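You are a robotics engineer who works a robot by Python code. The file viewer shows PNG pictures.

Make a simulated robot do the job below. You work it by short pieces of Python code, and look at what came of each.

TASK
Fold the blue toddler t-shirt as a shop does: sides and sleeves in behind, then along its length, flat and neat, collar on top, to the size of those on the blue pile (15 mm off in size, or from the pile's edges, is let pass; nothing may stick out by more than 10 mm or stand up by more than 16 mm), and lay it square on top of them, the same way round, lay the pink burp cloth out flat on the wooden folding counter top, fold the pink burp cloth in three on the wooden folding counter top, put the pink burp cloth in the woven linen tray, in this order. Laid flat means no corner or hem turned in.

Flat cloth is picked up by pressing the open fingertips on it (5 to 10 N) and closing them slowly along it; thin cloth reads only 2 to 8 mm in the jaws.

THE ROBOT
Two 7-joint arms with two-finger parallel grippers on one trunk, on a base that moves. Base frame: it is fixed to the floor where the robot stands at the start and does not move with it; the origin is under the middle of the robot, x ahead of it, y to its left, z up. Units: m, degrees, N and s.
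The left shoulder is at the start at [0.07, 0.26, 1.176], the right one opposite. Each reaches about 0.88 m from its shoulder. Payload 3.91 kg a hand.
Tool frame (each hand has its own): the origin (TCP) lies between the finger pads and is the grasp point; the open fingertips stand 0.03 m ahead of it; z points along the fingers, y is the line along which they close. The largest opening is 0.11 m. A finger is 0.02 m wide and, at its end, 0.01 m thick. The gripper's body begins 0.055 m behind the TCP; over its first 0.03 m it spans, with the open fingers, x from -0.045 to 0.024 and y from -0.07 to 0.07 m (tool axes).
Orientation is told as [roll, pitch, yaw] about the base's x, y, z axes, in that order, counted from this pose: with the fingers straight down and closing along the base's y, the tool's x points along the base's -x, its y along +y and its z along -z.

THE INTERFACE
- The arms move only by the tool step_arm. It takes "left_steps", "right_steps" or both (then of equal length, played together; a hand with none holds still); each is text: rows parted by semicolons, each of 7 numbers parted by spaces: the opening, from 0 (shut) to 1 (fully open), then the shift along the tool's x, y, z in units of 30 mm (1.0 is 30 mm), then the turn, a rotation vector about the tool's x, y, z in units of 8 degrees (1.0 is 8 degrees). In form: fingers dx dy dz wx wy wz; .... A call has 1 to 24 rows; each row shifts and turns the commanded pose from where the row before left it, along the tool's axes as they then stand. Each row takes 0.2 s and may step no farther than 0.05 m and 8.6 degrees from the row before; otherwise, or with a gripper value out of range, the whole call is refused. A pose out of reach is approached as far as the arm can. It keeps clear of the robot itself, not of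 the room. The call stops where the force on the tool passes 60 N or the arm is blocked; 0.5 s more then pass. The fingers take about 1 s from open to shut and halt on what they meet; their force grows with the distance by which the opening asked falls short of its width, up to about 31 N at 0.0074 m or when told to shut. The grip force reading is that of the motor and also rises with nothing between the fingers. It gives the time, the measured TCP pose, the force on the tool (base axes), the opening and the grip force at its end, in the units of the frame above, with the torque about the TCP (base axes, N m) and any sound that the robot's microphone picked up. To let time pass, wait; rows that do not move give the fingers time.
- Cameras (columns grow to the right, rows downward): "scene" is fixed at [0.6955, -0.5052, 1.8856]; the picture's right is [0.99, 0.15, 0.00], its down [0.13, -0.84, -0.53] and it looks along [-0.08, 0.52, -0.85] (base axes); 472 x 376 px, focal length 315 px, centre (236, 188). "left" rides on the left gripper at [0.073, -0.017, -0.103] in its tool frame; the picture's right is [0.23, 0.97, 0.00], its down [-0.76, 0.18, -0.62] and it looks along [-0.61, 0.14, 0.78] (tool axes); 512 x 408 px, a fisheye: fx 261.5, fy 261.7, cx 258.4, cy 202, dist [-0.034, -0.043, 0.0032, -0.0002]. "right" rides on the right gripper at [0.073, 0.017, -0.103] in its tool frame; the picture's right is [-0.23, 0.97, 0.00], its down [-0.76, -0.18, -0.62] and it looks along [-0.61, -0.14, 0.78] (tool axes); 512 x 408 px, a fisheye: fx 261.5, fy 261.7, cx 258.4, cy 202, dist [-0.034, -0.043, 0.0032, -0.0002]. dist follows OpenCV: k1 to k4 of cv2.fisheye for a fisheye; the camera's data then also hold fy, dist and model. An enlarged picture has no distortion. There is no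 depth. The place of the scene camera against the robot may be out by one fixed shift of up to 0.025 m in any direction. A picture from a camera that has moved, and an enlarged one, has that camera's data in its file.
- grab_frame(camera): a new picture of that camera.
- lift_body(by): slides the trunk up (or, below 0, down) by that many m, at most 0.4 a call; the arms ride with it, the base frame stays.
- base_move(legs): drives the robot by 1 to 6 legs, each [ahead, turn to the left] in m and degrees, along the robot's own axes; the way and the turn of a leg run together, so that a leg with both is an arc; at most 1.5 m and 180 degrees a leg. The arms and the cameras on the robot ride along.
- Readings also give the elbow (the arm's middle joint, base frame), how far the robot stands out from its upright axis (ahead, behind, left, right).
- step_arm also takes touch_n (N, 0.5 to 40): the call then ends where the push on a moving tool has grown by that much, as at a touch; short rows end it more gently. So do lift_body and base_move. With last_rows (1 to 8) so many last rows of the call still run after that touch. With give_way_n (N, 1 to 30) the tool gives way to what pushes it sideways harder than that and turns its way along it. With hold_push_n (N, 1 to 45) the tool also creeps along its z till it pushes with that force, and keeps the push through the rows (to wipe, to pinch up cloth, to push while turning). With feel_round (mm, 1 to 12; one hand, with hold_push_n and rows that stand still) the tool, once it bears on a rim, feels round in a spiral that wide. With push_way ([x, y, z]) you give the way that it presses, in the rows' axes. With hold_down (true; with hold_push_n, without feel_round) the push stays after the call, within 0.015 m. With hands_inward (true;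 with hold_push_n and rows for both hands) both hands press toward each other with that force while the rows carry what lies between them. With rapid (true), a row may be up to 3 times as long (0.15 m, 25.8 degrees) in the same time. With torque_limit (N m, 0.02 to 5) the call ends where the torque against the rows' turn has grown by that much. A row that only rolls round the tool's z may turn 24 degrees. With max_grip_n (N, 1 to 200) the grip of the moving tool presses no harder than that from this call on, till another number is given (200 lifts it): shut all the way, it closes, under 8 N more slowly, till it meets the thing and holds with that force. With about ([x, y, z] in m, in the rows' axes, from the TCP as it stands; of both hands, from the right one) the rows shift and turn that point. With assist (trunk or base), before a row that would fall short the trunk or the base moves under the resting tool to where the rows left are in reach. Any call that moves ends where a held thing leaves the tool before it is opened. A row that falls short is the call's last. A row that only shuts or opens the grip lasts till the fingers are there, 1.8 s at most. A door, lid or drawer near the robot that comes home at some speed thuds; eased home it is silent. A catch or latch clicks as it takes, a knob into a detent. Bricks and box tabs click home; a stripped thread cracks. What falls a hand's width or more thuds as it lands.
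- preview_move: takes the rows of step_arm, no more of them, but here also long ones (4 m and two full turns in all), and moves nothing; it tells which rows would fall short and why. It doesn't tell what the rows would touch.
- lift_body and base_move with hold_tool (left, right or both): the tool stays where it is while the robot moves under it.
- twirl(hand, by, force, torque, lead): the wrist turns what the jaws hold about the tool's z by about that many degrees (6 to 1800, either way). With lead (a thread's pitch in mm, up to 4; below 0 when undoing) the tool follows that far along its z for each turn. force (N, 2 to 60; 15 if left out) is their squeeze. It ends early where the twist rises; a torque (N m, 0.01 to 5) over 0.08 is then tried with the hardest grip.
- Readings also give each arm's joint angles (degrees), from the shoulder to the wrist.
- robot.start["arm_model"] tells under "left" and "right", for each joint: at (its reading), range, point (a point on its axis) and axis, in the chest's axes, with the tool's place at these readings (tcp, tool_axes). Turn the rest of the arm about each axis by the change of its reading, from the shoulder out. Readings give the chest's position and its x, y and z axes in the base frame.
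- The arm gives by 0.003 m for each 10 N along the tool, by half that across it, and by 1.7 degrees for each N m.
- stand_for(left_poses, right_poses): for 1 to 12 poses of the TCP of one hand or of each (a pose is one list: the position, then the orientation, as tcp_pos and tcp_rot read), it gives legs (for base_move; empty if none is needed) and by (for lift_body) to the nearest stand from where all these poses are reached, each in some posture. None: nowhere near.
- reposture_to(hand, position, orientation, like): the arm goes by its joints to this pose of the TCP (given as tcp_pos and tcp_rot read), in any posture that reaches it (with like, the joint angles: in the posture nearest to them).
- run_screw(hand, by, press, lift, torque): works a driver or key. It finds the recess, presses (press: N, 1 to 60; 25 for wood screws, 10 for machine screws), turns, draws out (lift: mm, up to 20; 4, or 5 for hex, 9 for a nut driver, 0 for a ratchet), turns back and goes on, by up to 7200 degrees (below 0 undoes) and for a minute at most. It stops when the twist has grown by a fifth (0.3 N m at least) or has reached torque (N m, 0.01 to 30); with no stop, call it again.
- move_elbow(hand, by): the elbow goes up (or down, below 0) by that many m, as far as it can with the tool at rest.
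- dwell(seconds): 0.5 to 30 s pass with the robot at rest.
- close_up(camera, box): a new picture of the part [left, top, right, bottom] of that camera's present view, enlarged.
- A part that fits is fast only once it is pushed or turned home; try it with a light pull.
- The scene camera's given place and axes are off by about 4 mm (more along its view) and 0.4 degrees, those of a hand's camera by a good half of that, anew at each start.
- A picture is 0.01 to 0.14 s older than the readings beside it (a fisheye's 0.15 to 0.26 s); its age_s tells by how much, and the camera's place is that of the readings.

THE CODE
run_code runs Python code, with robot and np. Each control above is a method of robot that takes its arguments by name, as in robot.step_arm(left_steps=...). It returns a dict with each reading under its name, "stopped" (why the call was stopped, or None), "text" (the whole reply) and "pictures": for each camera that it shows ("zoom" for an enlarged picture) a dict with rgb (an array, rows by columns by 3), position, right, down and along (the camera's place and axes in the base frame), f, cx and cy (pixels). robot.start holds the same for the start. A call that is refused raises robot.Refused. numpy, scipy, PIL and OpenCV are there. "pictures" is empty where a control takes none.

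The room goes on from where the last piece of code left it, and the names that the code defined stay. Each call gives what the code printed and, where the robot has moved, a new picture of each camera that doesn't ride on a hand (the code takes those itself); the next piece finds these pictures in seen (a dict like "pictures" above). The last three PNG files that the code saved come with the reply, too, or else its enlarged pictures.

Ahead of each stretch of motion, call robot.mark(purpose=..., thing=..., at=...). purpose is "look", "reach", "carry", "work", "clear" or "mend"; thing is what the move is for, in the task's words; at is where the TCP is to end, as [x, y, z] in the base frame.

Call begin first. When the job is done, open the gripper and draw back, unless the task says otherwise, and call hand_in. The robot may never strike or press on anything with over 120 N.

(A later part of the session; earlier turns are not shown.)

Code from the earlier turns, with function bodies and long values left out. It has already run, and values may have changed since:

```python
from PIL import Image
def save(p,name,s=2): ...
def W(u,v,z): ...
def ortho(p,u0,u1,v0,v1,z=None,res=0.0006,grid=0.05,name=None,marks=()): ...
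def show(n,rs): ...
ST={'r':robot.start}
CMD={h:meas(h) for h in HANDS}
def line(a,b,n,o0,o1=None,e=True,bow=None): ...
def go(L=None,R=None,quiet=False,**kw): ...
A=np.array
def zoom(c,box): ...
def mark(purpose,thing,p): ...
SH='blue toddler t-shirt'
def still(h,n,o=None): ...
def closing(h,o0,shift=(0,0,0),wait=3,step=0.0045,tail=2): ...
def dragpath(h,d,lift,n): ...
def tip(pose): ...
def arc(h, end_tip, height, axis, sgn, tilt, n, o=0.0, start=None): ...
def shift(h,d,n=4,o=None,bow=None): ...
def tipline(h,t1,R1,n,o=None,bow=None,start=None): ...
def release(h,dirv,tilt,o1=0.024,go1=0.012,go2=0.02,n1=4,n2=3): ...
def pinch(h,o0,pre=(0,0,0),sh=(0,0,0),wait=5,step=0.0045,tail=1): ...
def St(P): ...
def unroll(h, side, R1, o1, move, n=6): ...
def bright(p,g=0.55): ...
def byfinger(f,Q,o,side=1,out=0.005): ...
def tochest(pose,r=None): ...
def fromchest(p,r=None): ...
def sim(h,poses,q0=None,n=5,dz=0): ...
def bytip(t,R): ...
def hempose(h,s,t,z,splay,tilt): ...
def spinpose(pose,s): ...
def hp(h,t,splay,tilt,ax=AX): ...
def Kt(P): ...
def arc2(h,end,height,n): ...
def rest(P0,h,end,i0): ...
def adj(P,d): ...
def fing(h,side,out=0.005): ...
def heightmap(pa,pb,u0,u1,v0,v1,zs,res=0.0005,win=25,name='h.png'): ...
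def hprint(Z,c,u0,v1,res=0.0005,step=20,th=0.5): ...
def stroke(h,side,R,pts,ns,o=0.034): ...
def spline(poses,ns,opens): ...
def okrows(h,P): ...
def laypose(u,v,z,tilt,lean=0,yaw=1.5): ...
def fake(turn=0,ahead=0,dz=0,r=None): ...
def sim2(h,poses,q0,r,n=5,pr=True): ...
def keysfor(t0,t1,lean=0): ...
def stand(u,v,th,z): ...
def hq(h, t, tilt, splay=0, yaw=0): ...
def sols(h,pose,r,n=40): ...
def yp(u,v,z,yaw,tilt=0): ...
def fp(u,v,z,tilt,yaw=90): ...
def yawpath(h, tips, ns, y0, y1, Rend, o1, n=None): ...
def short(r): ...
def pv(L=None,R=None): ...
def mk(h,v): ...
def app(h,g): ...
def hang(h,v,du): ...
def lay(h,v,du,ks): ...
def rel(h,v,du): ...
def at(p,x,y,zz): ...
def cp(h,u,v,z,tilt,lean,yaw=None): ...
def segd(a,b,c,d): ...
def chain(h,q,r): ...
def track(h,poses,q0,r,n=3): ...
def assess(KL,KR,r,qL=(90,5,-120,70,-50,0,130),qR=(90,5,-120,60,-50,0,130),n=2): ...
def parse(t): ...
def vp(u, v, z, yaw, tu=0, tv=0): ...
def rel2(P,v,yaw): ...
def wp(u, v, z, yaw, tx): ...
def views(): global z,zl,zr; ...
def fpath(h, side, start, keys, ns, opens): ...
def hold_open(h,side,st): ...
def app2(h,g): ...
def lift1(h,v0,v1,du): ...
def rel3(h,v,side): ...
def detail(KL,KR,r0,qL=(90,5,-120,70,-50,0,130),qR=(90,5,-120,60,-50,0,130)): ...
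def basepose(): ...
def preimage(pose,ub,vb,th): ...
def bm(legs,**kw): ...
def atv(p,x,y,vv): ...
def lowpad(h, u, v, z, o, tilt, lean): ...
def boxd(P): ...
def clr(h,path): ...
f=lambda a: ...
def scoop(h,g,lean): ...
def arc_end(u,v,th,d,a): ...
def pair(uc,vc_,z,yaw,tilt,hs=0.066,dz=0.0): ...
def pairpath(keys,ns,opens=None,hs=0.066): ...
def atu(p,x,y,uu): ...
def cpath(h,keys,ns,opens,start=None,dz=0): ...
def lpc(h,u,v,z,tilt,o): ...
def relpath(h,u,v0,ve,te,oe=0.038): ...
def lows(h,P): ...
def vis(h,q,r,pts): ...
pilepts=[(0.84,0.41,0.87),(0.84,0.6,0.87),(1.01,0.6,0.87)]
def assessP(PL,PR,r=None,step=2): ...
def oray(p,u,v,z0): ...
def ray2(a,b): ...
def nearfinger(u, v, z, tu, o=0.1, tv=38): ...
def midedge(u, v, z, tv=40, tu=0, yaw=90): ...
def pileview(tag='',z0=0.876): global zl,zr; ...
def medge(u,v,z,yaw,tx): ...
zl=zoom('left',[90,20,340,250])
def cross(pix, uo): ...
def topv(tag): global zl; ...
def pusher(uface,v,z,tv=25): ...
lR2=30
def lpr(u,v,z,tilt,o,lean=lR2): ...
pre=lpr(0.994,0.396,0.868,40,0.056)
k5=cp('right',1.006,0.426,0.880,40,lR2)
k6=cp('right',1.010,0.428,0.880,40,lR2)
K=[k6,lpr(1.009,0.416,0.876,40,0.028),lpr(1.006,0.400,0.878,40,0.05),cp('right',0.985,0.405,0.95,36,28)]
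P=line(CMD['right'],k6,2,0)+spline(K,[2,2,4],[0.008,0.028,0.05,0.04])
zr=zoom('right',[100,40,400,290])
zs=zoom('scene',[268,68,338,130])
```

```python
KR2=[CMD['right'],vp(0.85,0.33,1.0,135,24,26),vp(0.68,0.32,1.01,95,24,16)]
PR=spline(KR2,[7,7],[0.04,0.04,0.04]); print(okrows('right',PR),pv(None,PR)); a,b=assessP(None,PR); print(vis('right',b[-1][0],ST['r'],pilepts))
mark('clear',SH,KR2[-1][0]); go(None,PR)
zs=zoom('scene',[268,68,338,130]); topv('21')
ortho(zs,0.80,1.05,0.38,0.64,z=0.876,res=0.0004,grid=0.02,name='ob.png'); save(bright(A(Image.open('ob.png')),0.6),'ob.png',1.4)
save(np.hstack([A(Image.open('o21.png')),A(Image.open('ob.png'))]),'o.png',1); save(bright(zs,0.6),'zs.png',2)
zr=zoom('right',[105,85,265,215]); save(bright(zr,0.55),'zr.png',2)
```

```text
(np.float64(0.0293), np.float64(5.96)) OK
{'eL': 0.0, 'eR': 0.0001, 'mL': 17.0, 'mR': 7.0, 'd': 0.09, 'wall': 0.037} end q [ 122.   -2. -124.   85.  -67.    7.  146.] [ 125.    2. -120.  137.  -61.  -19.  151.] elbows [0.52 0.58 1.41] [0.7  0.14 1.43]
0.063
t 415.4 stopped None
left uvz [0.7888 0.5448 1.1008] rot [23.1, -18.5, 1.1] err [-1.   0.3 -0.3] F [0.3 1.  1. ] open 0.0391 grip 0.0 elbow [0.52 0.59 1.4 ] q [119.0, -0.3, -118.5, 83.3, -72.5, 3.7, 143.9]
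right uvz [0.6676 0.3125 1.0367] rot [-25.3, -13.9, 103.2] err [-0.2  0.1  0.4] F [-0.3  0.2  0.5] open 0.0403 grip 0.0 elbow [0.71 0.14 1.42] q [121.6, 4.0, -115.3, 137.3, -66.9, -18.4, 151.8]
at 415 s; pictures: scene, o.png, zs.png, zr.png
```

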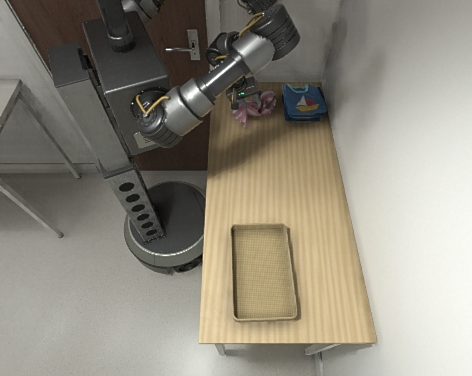

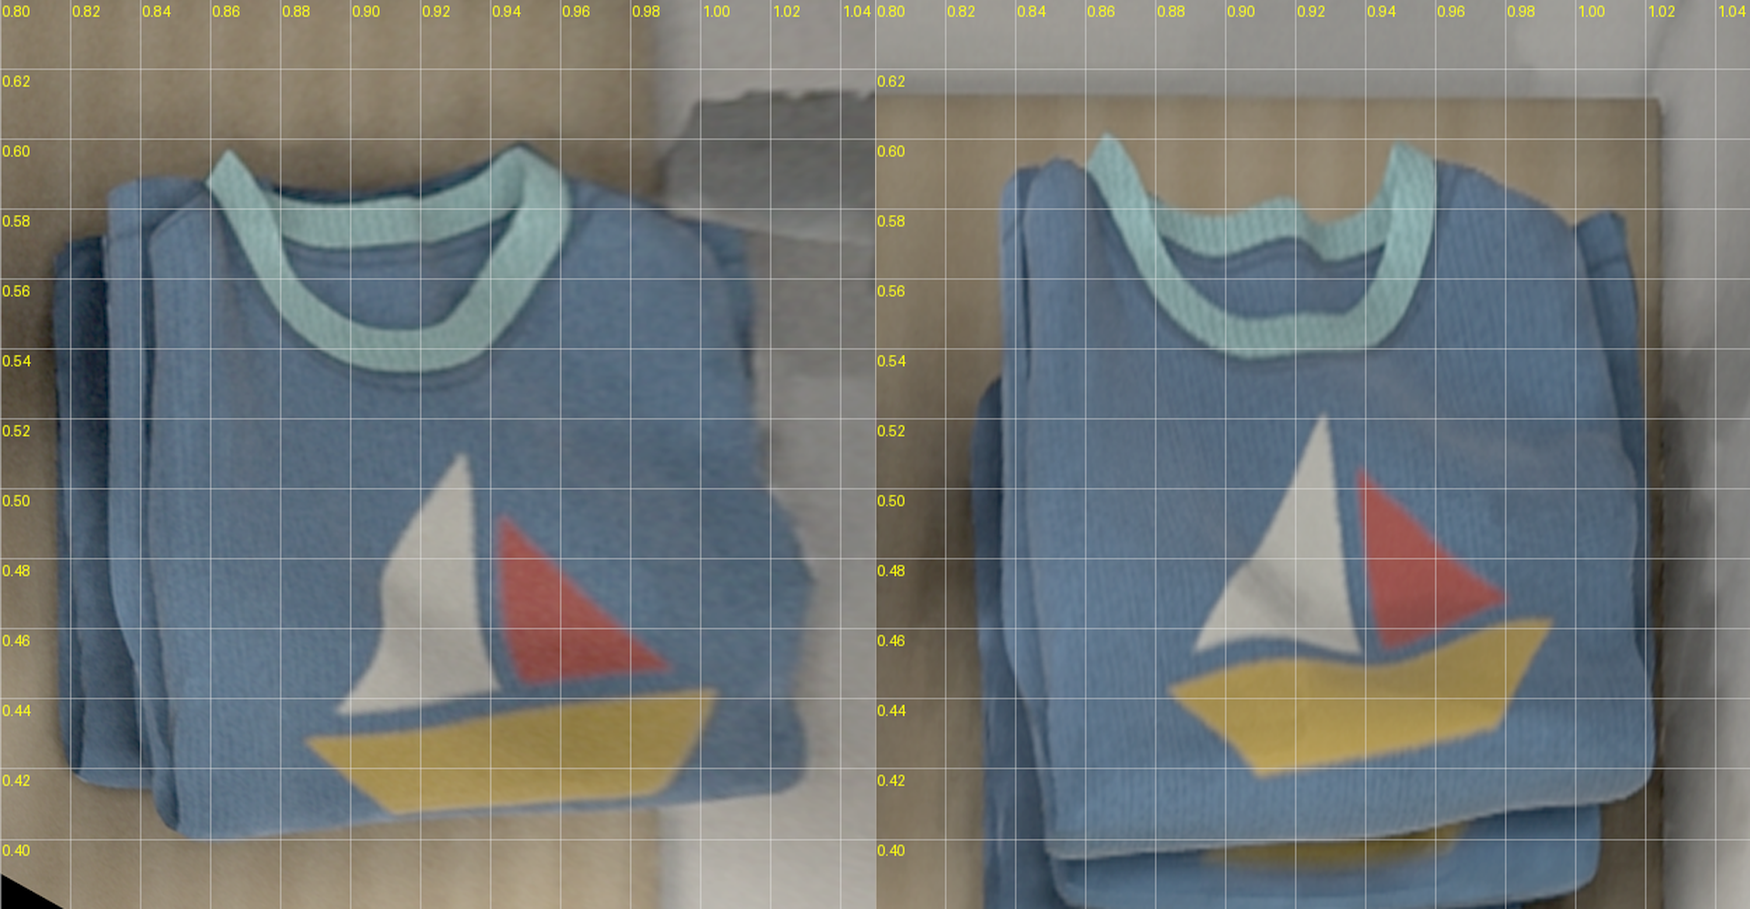

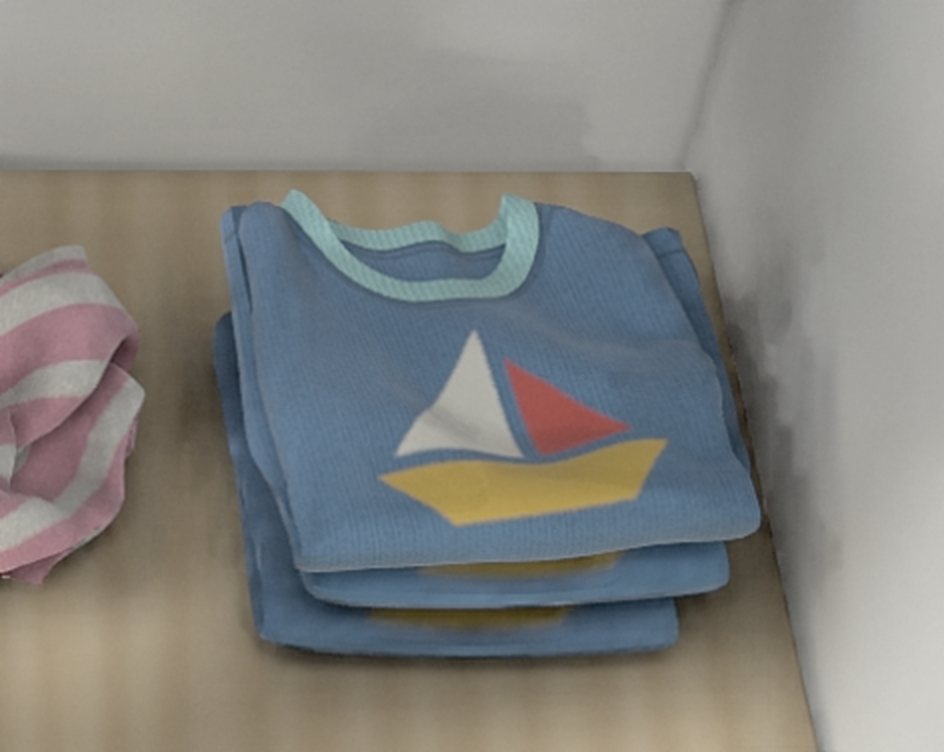

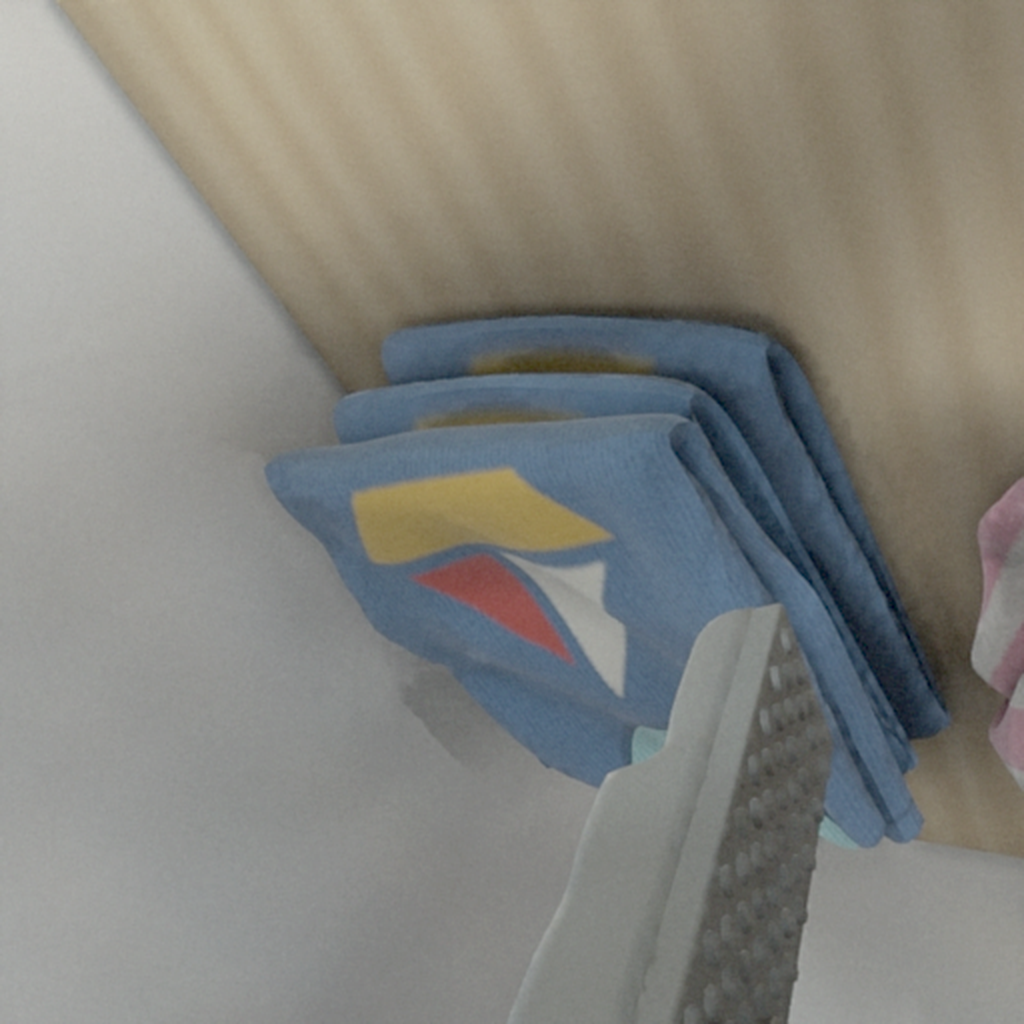

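```python
def ouv(x,y,off=0): return 0.80+(x-off)/3500,0.64-y/3500
def tri2(pts):
    for k,(a,b) in pts.items(): show(k,[oray(zl,*ouv(*a),0.876),oray(zs,*ouv(*b,875),0.876)])
tri2(dict(boatTL=((306,737),(1168,690)),boatTR=((716,689),(1552,619)),boatBL=((392,812),(1256,777)),boatBR=((665,792),(1497,725)),sailBL=((336,714),(1195,652)),sailBR=((501,688),(1361,654)),sailtop=((464,453),(1324,412)),redtop=((502,513),(1359,467)),redBL=((524,684),(1382,650)),redBR=((672,669),(1508,598)),collar=((415,371),(1290,355)),tipL=((229,150),(1107,133)),tipR=((520,146),(1398,143)),back=((420,198),(1290,198)),hemL=((110,190),(1005,180)),shL=((152,240),(1028,185)),hemR=((745,232),(1620,215)),hump=((812,580),(1635,480)),shR=((705,240),(1570,228)),sailmid=((382,585),(1243,568))))
for nm,(x,y,zz) in dict(topL=(313,592,.845),topR=(729,575,.845),topM=(510,606,.845),lowL=(262,635,.83),lowR=(679,638,.83),noseL=(300,565,.868),noseR=(760,520,.87),lowhalfL=(243,430,.863),lowhalfR=(745,450,.863)).items(): print(nm,f(at(zs,x,y,zz)))
```

```text
boatTL [0.8807 0.432  0.886 ] [0.0004 0.0004]
boatTR [0.9874 0.4464 0.8914] [0.0003 0.0003]
boatBL [0.9065 0.4104 0.8832] [0.0003 0.0003]
boatBR [0.973  0.4182 0.8908] [0.0007 0.0007]
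sailBL [0.8871 0.4391 0.8891] [0.0008 0.0008]
sailBR [0.9363 0.445  0.8836] [0.0001 0.0001]
sailtop [0.9247 0.5105 0.8859] [0.0006 0.0006]
redtop [0.9343 0.4939 0.8868] [0.0006 0.0006]
redBL [0.9424 0.4461 0.8838] [0. 0.]
redBR [0.9749 0.4518 0.8919] [0.0002 0.0002]
collar [0.9169 0.534  0.8792] [0.0008 0.0008]
tipL [0.8644 0.5965 0.8795] [0.0011 0.0011]
tipR [0.9491 0.5986 0.876 ] [0.0004 0.0004]
back [0.9187 0.5829 0.8769] [0.0005 0.0005]
hemL [0.8348 0.5871 0.8752] [0.0027 0.0027]
shL [0.8385 0.5691 0.8893] [0.0024 0.0024]
hemR [1.0108 0.5736 0.879 ] [0.0011 0.0011]
hump [1.0072 0.4768 0.8979] [0.0015 0.0015]
shR [0.9972 0.5705 0.8797] [0. 0.]
sailmid [0.9044 0.4731 0.8808] [0.0007 0.0007]
topL [0.861, 0.415, 0.845]
topR [1.018, 0.424, 0.845]
topM [0.934, 0.408, 0.845]
lowL [0.843, 0.408, 0.83]
lowR [1.0, 0.406, 0.83]
noseL [0.852, 0.406, 0.868]
noseR [1.024, 0.427, 0.87]
lowhalfL [0.838, 0.482, 0.863]
lowhalfR [1.027, 0.471, 0.863]
at 415 s; pictures: none, as the robot has not moved
```

```python
def ledge(u,v,z,tu,tv,yaw=0):
    p,R=vp(0,0,0,yaw,tu,tv); sx=-np.sign(R[2,0])
    return (W(u,v,z)-0.03*R[:,2]-sx*0.01*R[:,0],R)
for tu,tv,yaw in [(38,7,0),(42,7,0),(40,7,-20),(40,15,-20)]:
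    K=[CMD['left'],ledge(0.93,0.565,0.96,tu-3,tv+4,yaw),ledge(0.975,0.568,0.90,tu,tv,yaw),ledge(0.979,0.569,0.8715,tu,tv,yaw),ledge(0.989,0.584,0.882,tu,tv,yaw)]
    P=spline(K,[6,4,3,3],[0.04,0.035,0.03,0.03,0]); print(tu,tv,yaw,okrows('left',P),pv(P,None)); a,b=assessP(P,None)
    print(np.round([chain('left',x[0],ST['r'])[0][1] for x in a],2)[:,1])
```

```text
38 7 0 (np.float64(0.0351), np.float64(3.1)) left hand would fall short: row 16 (row 16: joint 3 at its end (1 is at the shoulder); short by 0.007 m and 0.0 degrees; another p
{'eL': 0.0045, 'eR': 0.0001, 'mL': 0.0, 'mR': 7.0, 'd': 0.113, 'wall': 0.022} end q [  83.  -14. -147.   17.  -25.   20.  134.] [ 126.    1. -122.  137.  -58.  -19.  151.] elbows [0.57 0.52 1.16] [0.69 0.15 1.44]
[0.58 0.6  0.6  0.6  0.58 0.55 0.52 0.51 0.52]
42 7 0 (np.float64(0.0348), np.float64(3.65)) OK
{'eL': 0.0002, 'eR': 0.0001, 'mL': 12.0, 'mR': 7.0, 'd': 0.113, 'wall': 0.004} end q [  81.  -11. -114.   16.  -34.    3.  104.] [ 126.    1. -122.  137.  -58.  -19.  151.] elbows [0.57 0.53 1.16] [0.69 0.15 1.44]
[0.58 0.6  0.61 0.62 0.6  0.59 0.57 0.56 0.53]
40 7 -20 (np.float64(0.035), np.float64(4.06)) OK
{'eL': 0.0001, 'eR': 0.0001, 'mL': 8.0, 'mR': 7.0, 'd': 0.113, 'wall': 0.017} end q [  81.  -15. -139.   14.  -28.   17.  105.] [ 126.    1. -122.  137.  -58.  -19.  151.] elbows [0.57 0.52 1.15] [0.69 0.15 1.44]
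[0.58 0.6  0.6  0.61 0.59 0.57 0.55 0.53 0.52]
40 15 -20 (np.float64(0.0351), np.float64(4.21)) OK
{'eL': 0.0002, 'eR': 0.0001, 'mL': 0.0, 'mR': 7.0, 'd': 0.102, 'wall': 0.039} end q [  80.  -18. -147.   12.  -30.   15.  106.] [ 126.    1. -122.  137.  -58.  -19.  151.] elbows [0.57 0.5  1.14] [0.69 0.15 1.44]
[0.58 0.59 0.59 0.59 0.57 0.55 0.53 0.5  0.5 ]
at 415 s; pictures: scene
```

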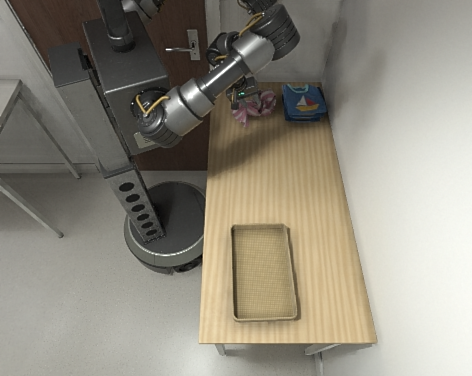

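```python
hov=ledge(0.976,0.567,0.897,42,7)
K=[CMD['left'],ledge(0.91,0.545,0.975,34,16),hov]
P=spline(K,[6,6],[0.04,0.035,0.028]); nx=line(hov,ledge(0.979,0.569,0.8715,42,7),2,0.028)+line(ledge(0.979,0.569,0.8715,42,7),ledge(0.989,0.584,0.882,42,7),3,0)
print(okrows('left',P),pv(P+nx,None)); a,b=assessP(P,None); print(np.round([chain('left',x[0],ST['r'])[0][1] for x in a],2)[:,1])
mark('reach',SH,hov[0]); go(P,None)
zl=zoom('left',[150,60,390,260]); save(bright(zl,0.55),'zl.png',2)
zs=zoom('scene',[288,68,338,112]); save(bright(zs,0.6),'zs.png',2)
```

```text
(np.float64(0.03), np.float64(2.54)) OK
{'eL': 0.0, 'eR': 0.0001, 'mL': 17.0, 'mR': 7.0, 'd': 0.113, 'wall': 0.035} end q [  84.   -4. -108.   36.  -37.   -9.  107.] [ 126.    1. -122.  137.  -58.  -19.  151.] elbows [0.56 0.58 1.18] [0.69 0.15 1.44]
[0.58 0.59 0.59 0.59 0.59 0.59 0.58]
t 418.5 stopped None
left uvz [0.9625 0.564  0.9253] rot [9.5, -41.5, 2.4] err [-0.9  0.6 -0.5] F [0.  0.3 1.5] open 0.028 grip 0.1 elbow [0.57 0.58 1.2 ] q [87.8, -4.8, -121.9, 39.1, -32.8, -3.6, 119.1]
right uvz [0.6683 0.3127 1.0366] rot [-25.2, -13.9, 103.3] err [0.5 0.3 0.3] F [0.  0.1 0.7] open 0.0403 grip 0.1 elbow [0.71 0.14 1.42] q [121.6, 4.1, -115.2, 137.1, -66.8, -18.2, 151.4]
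at 419 s; pictures: scene, zl.png, zs.png
```

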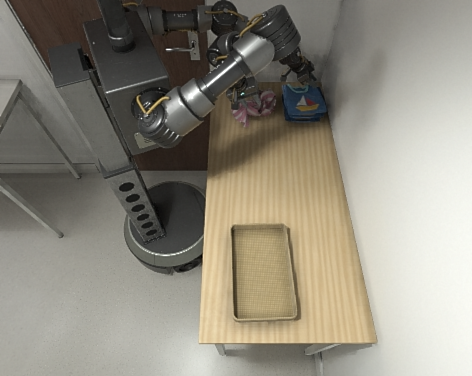

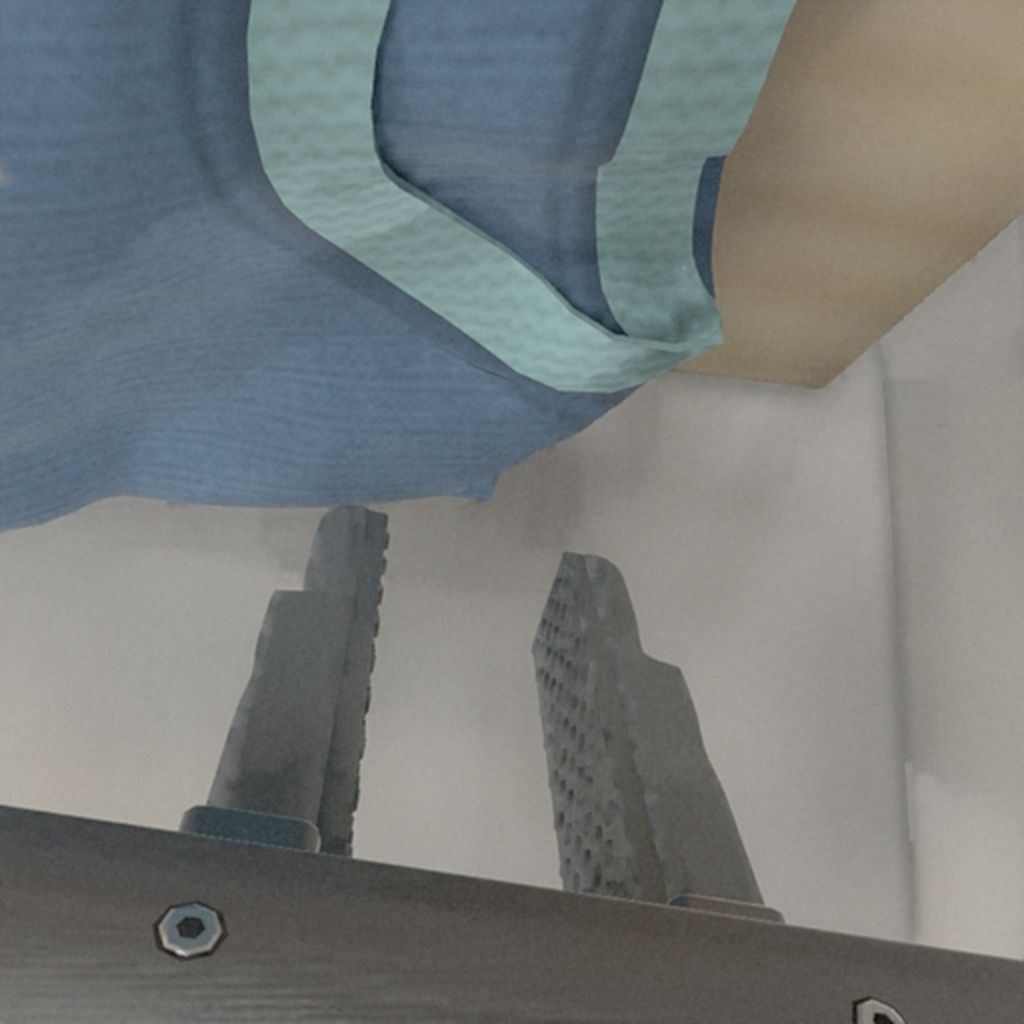

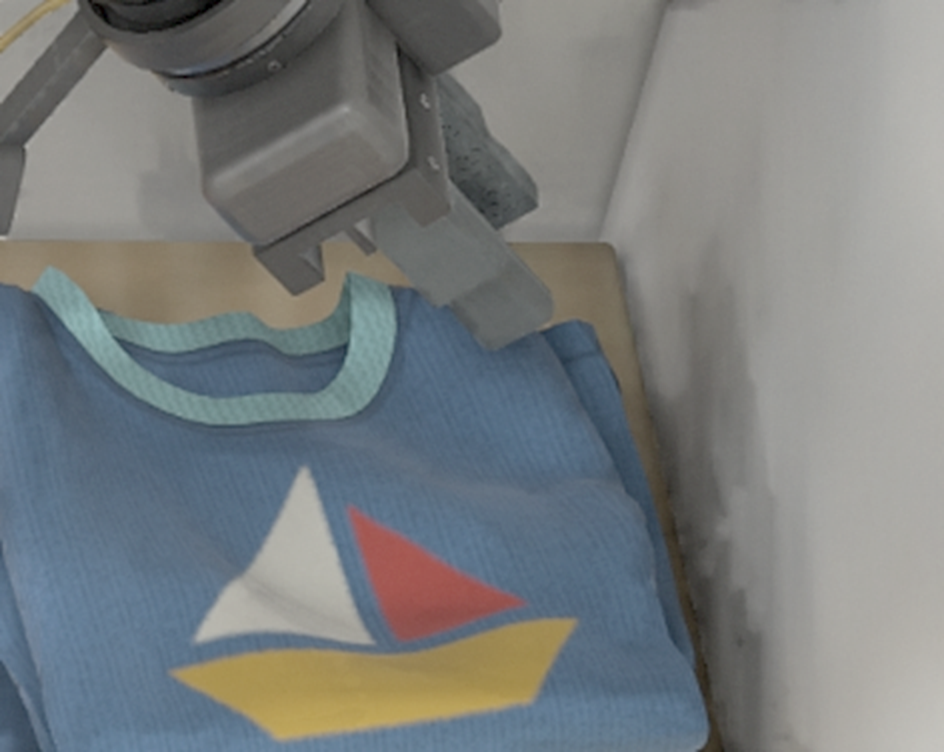

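```python
g0=ledge(0.980,0.5745,0.8715,42,7); g1=ledge(0.980,0.5635,0.8705,42,7); g2=ledge(0.982,0.569,0.883,42,7)
P=line(CMD['left'],g0,3,0.028,0.026)+line(g0,g1,5,0.026,0.0,e=False)+[g1+(0.0,)]
mark('reach',SH,g1[0]); go(P,None)
mark('work',SH,g2[0]); go(line(g1,g2,3,0),None)
zl=zoom('left',[170,70,350,230]); save(bright(zl,0.55),'zl.png',2)
zs=zoom('scene',[278,68,338,124]); save(bright(zs,0.6),'zs.png',2)
```

```text
t 420.4 stopped None
left uvz [0.966  0.5606 0.8991] rot [9.5, -41.8, 2.3] err [-1.4  0.6 -0.2] F [0.4 1.3 2.9] open 0.0025 grip 5.0 elbow [0.57 0.56 1.17] q [83.7, -7.3, -122.2, 32.4, -30.8, -2.3, 116.7]
right uvz [0.6684 0.3128 1.0364] rot [-25.2, -13.9, 103.3] err [0.6 0.4 0.1] F [-0.1  0.   0.8] open 0.0403 grip 0.0 elbow [0.71 0.14 1.42] q [121.5, 4.2, -115.2, 137.1, -66.8, -18.2, 151.3]
t 421.5 stopped None
left uvz [0.9685 0.5657 0.9118] rot [9.4, -41.7, 2.4] err [-0.9  0.3  0. ] F [0.  0.3 1.5] open 0.0025 grip 6.1 elbow [0.57 0.56 1.18] q [84.9, -6.8, -121.5, 32.5, -31.7, -1.4, 116.2]
right uvz [0.6685 0.3129 1.0364] rot [-25.2, -13.9, 103.3] err [0.7 0.4 0.1] F [0.  0.2 0.9] open 0.0403 grip 0.0 elbow [0.71 0.14 1.42] q [121.5, 4.2, -115.2, 137.1, -66.8, -18.2, 151.3]
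at 422 s; pictures: scene, zl.png, zs.png
```

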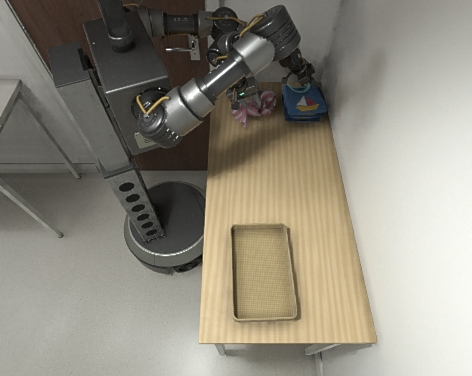

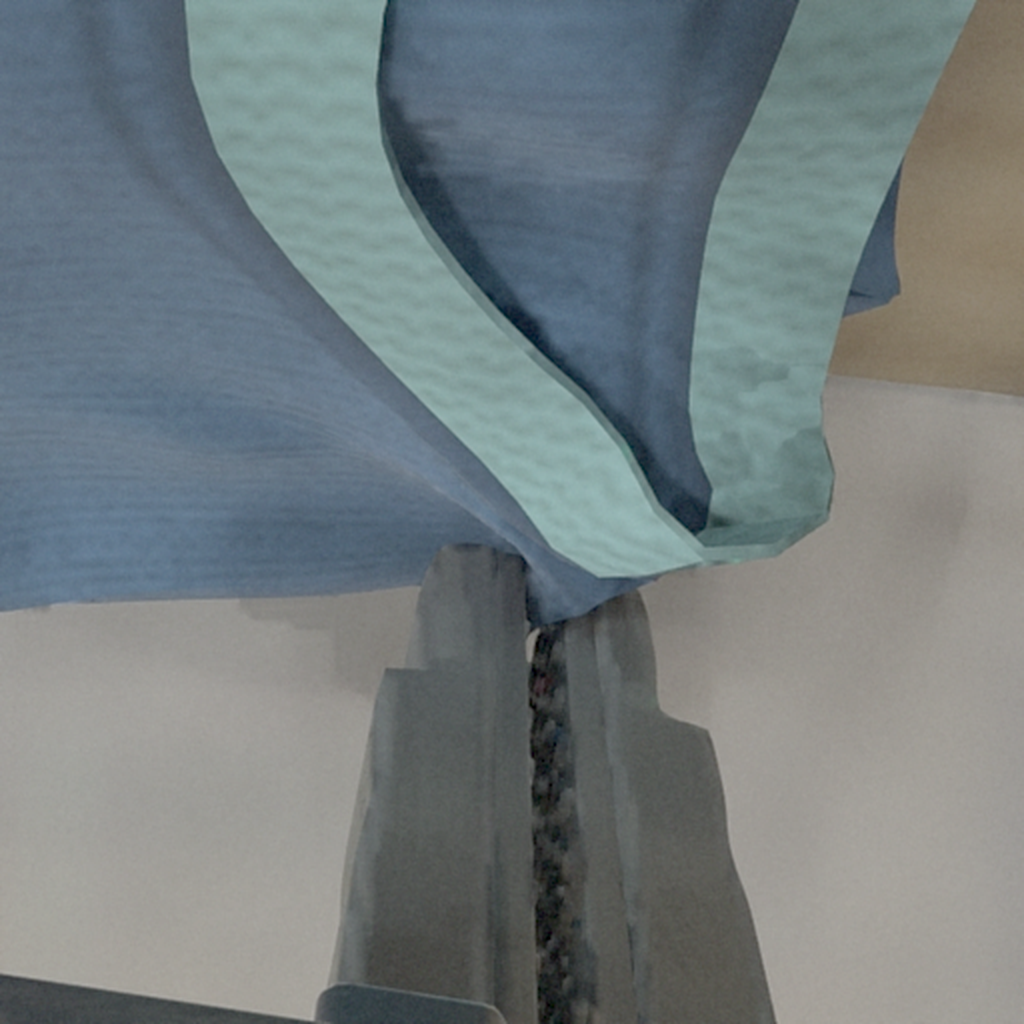

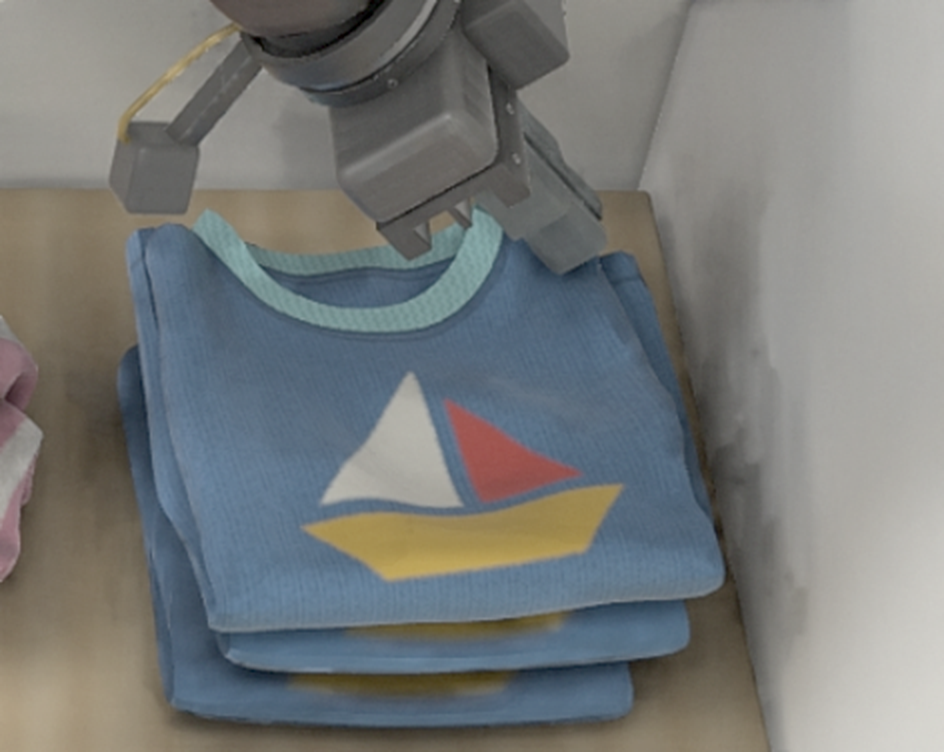

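```python
g3=ledge(0.989,0.575,0.879,42,7)
zs0=zs
mark('work',SH,g3[0]); go(line(g2,g3,3,0),None)
zs=zoom('scene',[278,68,338,124]); save(np.hstack([bright(zs0,0.6),bright(zs,0.6)]),'zs.png',1.8)
zr=zoom('right',[105,85,265,215]); save(bright(zr,0.55),'zr.png',2)
```

```text
t 422.4 stopped None
left uvz [0.975  0.5711 0.908 ] rot [9.4, -41.7, 2.3] err [-1.4 -0.3  0.2] F [-0.1  0.1  1.7] open 0.0025 grip 6.1 elbow [0.57 0.55 1.17] q [82.9, -9.5, -122.8, 24.4, -31.1, 3.1, 114.4]
right uvz [0.6686 0.3128 1.0364] rot [-25.2, -13.9, 103.3] err [0.8 0.3 0.1] F [-0.1  0.1  0.8] open 0.0403 grip 0.0 elbow [0.71 0.14 1.42] q [121.5, 4.2, -115.2, 137.1, -66.8, -18.2, 151.3]
at 423 s; pictures: scene, zs.png, zr.png
```

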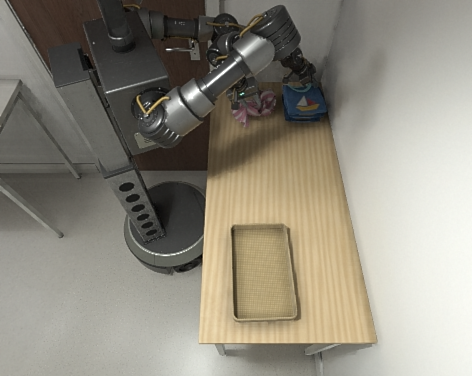

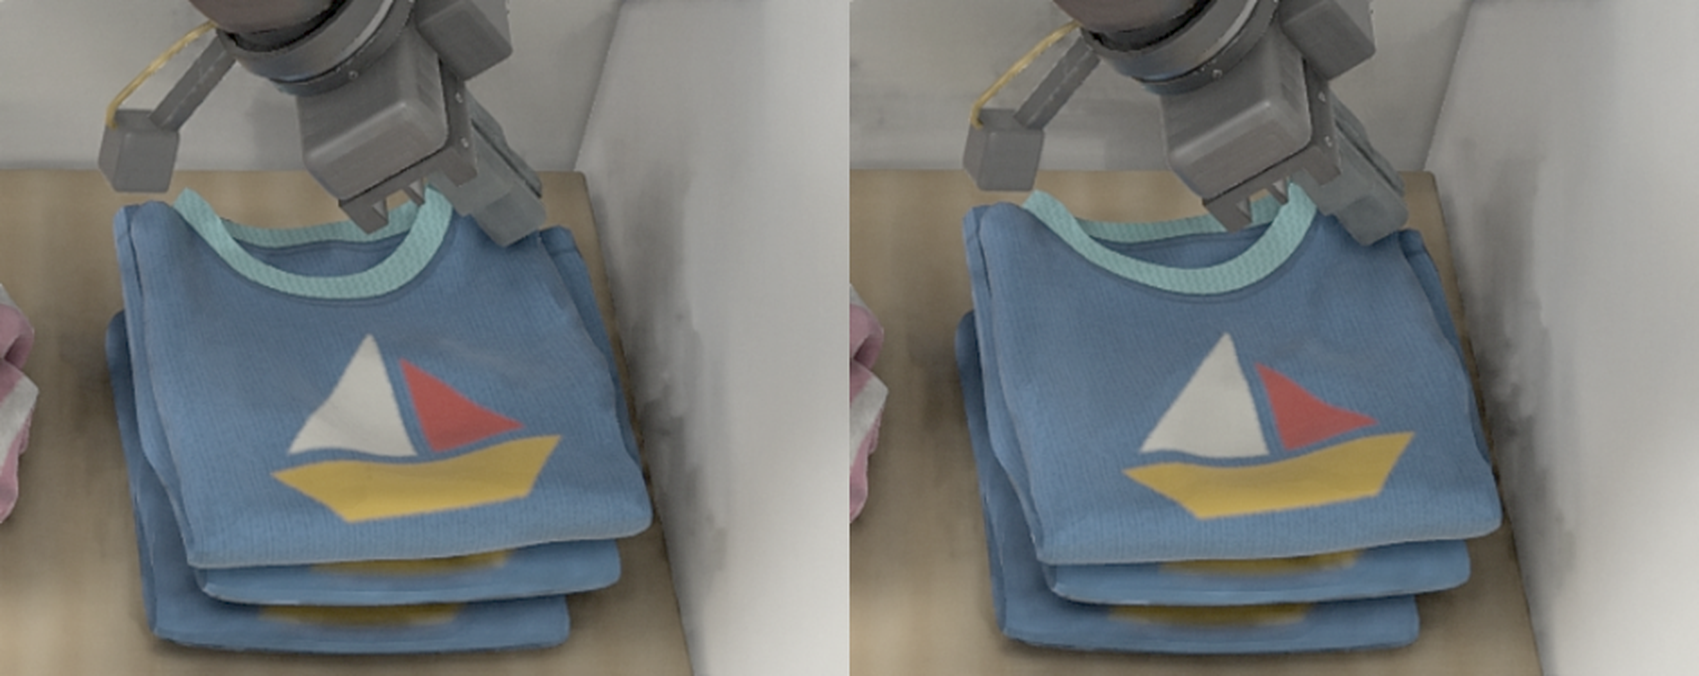

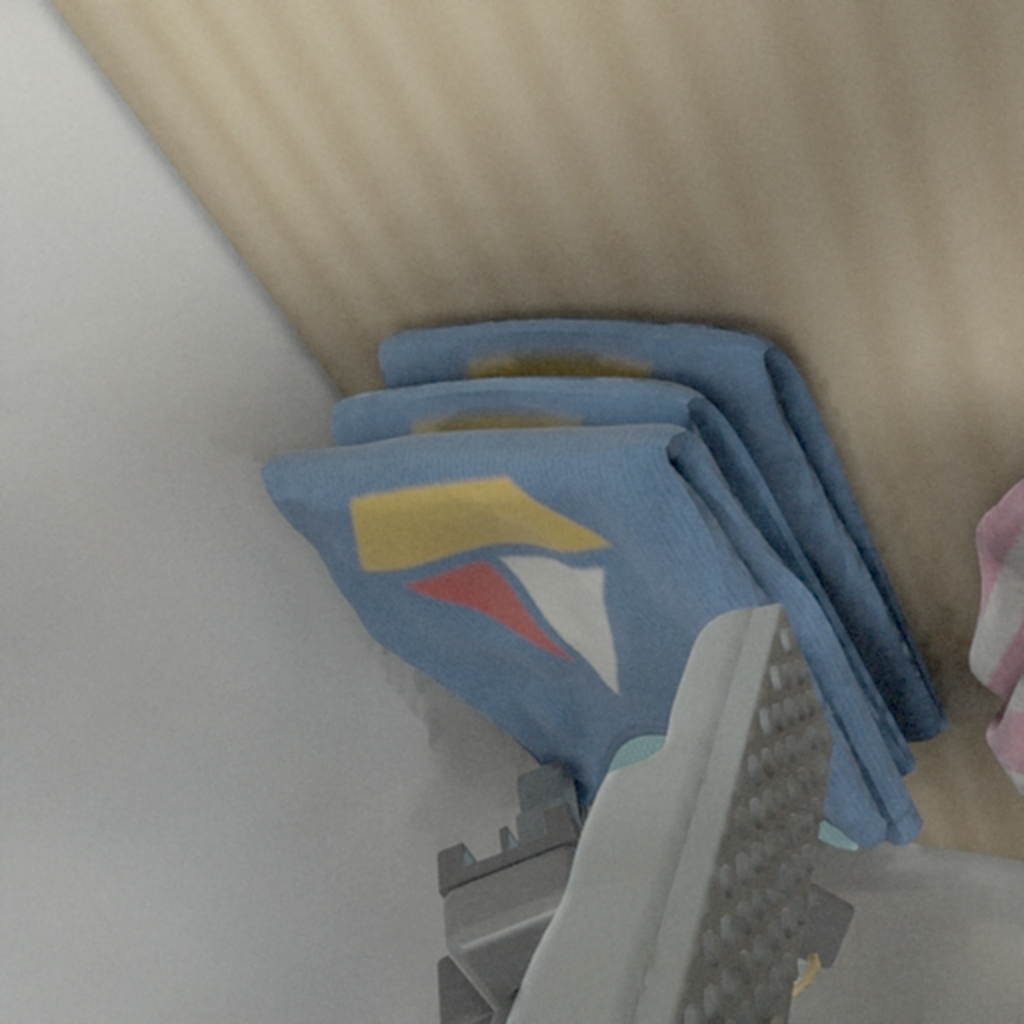

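```python
g4=ledge(0.990,0.579,0.877,42,7); g5=ledge(0.990,0.592,0.880,42,9); g6=ledge(0.975,0.588,0.915,42,12)
up=vp(0.84,0.53,1.05,0,22,21)
P=line(g3,g4,2,0)+spline([g4,g5,g6,ledge(0.915,0.55,0.985,33,18),up],[3,2,4,5],[0.003,0.024,0.03,0.035,0.04])
print(okrows('left',P),pv(P,None)); a,b=assessP(P,None); print(np.round([chain('left',x[0],ST['r'])[0][1] for x in a],2)[:,1])
mark('clear',SH,up[0]); go(P,None)
def both(tag):
    global zs,zl
    zs=zoom('scene',[268,68,338,130]); zl=zoom('left',[90,10,360,240])
    ortho(zl,0.80,1.05,0.38,0.64,z=0.876,res=0.0004,grid=0.02,name='oa.png'); save(bright(A(Image.open('oa.png')),0.55),'oa.png',1.4)
    ortho(zs,0.80,1.05,0.38,0.64,z=0.876,res=0.0004,grid=0.02,name='ob.png'); save(bright(A(Image.open('ob.png')),0.6),'ob.png',1.4)
    save(np.hstack([A(Image.open('oa.png')),A(Image.open('ob.png'))]),'o%s.png'%tag,1); save(bright(zs,0.6),'zs.png',2)
both('22')
zr=zoom('right',[105,85,265,215]); save(bright(zr,0.55),'zr.png',2)
```

```text
(np.float64(0.0266), np.float64(2.7)) OK
{'eL': 0.0001, 'eR': 0.0001, 'mL': 11.0, 'mR': 7.0, 'd': 0.115, 'wall': 0.028} end q [ 115.   -6. -120.   73.  -69.    3.  141.] [ 127.    1. -122.  137.  -58.  -19.  151.] elbows [0.54 0.56 1.37] [0.69 0.15 1.44]
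[0.54 0.53 0.53 0.56 0.59 0.59 0.59 0.58 0.56]
t 426.3 stopped None
left uvz [0.8277 0.5192 1.0759] rot [22.5, -20.6, 0.6] err [-1.1 -0.8 -0.1] F [0.5 0.6 0.9] open 0.0386 grip 0.2 elbow [0.55 0.57 1.36] q [111.8, -4.5, -113.8, 71.8, -74.6, -1.6, 138.3]
right uvz [0.6686 0.3125 1.0364] rot [-25.2, -13.9, 103.3] err [0.8 0.  0.1] F [-0.1  0.3  0.4] open 0.0403 grip 0.1 elbow [0.71 0.14 1.42] q [121.5, 4.2, -115.2, 137.1, -66.8, -18.2, 151.3]
at 426 s; pictures: scene, o22.png, zs.png, zr.png
```

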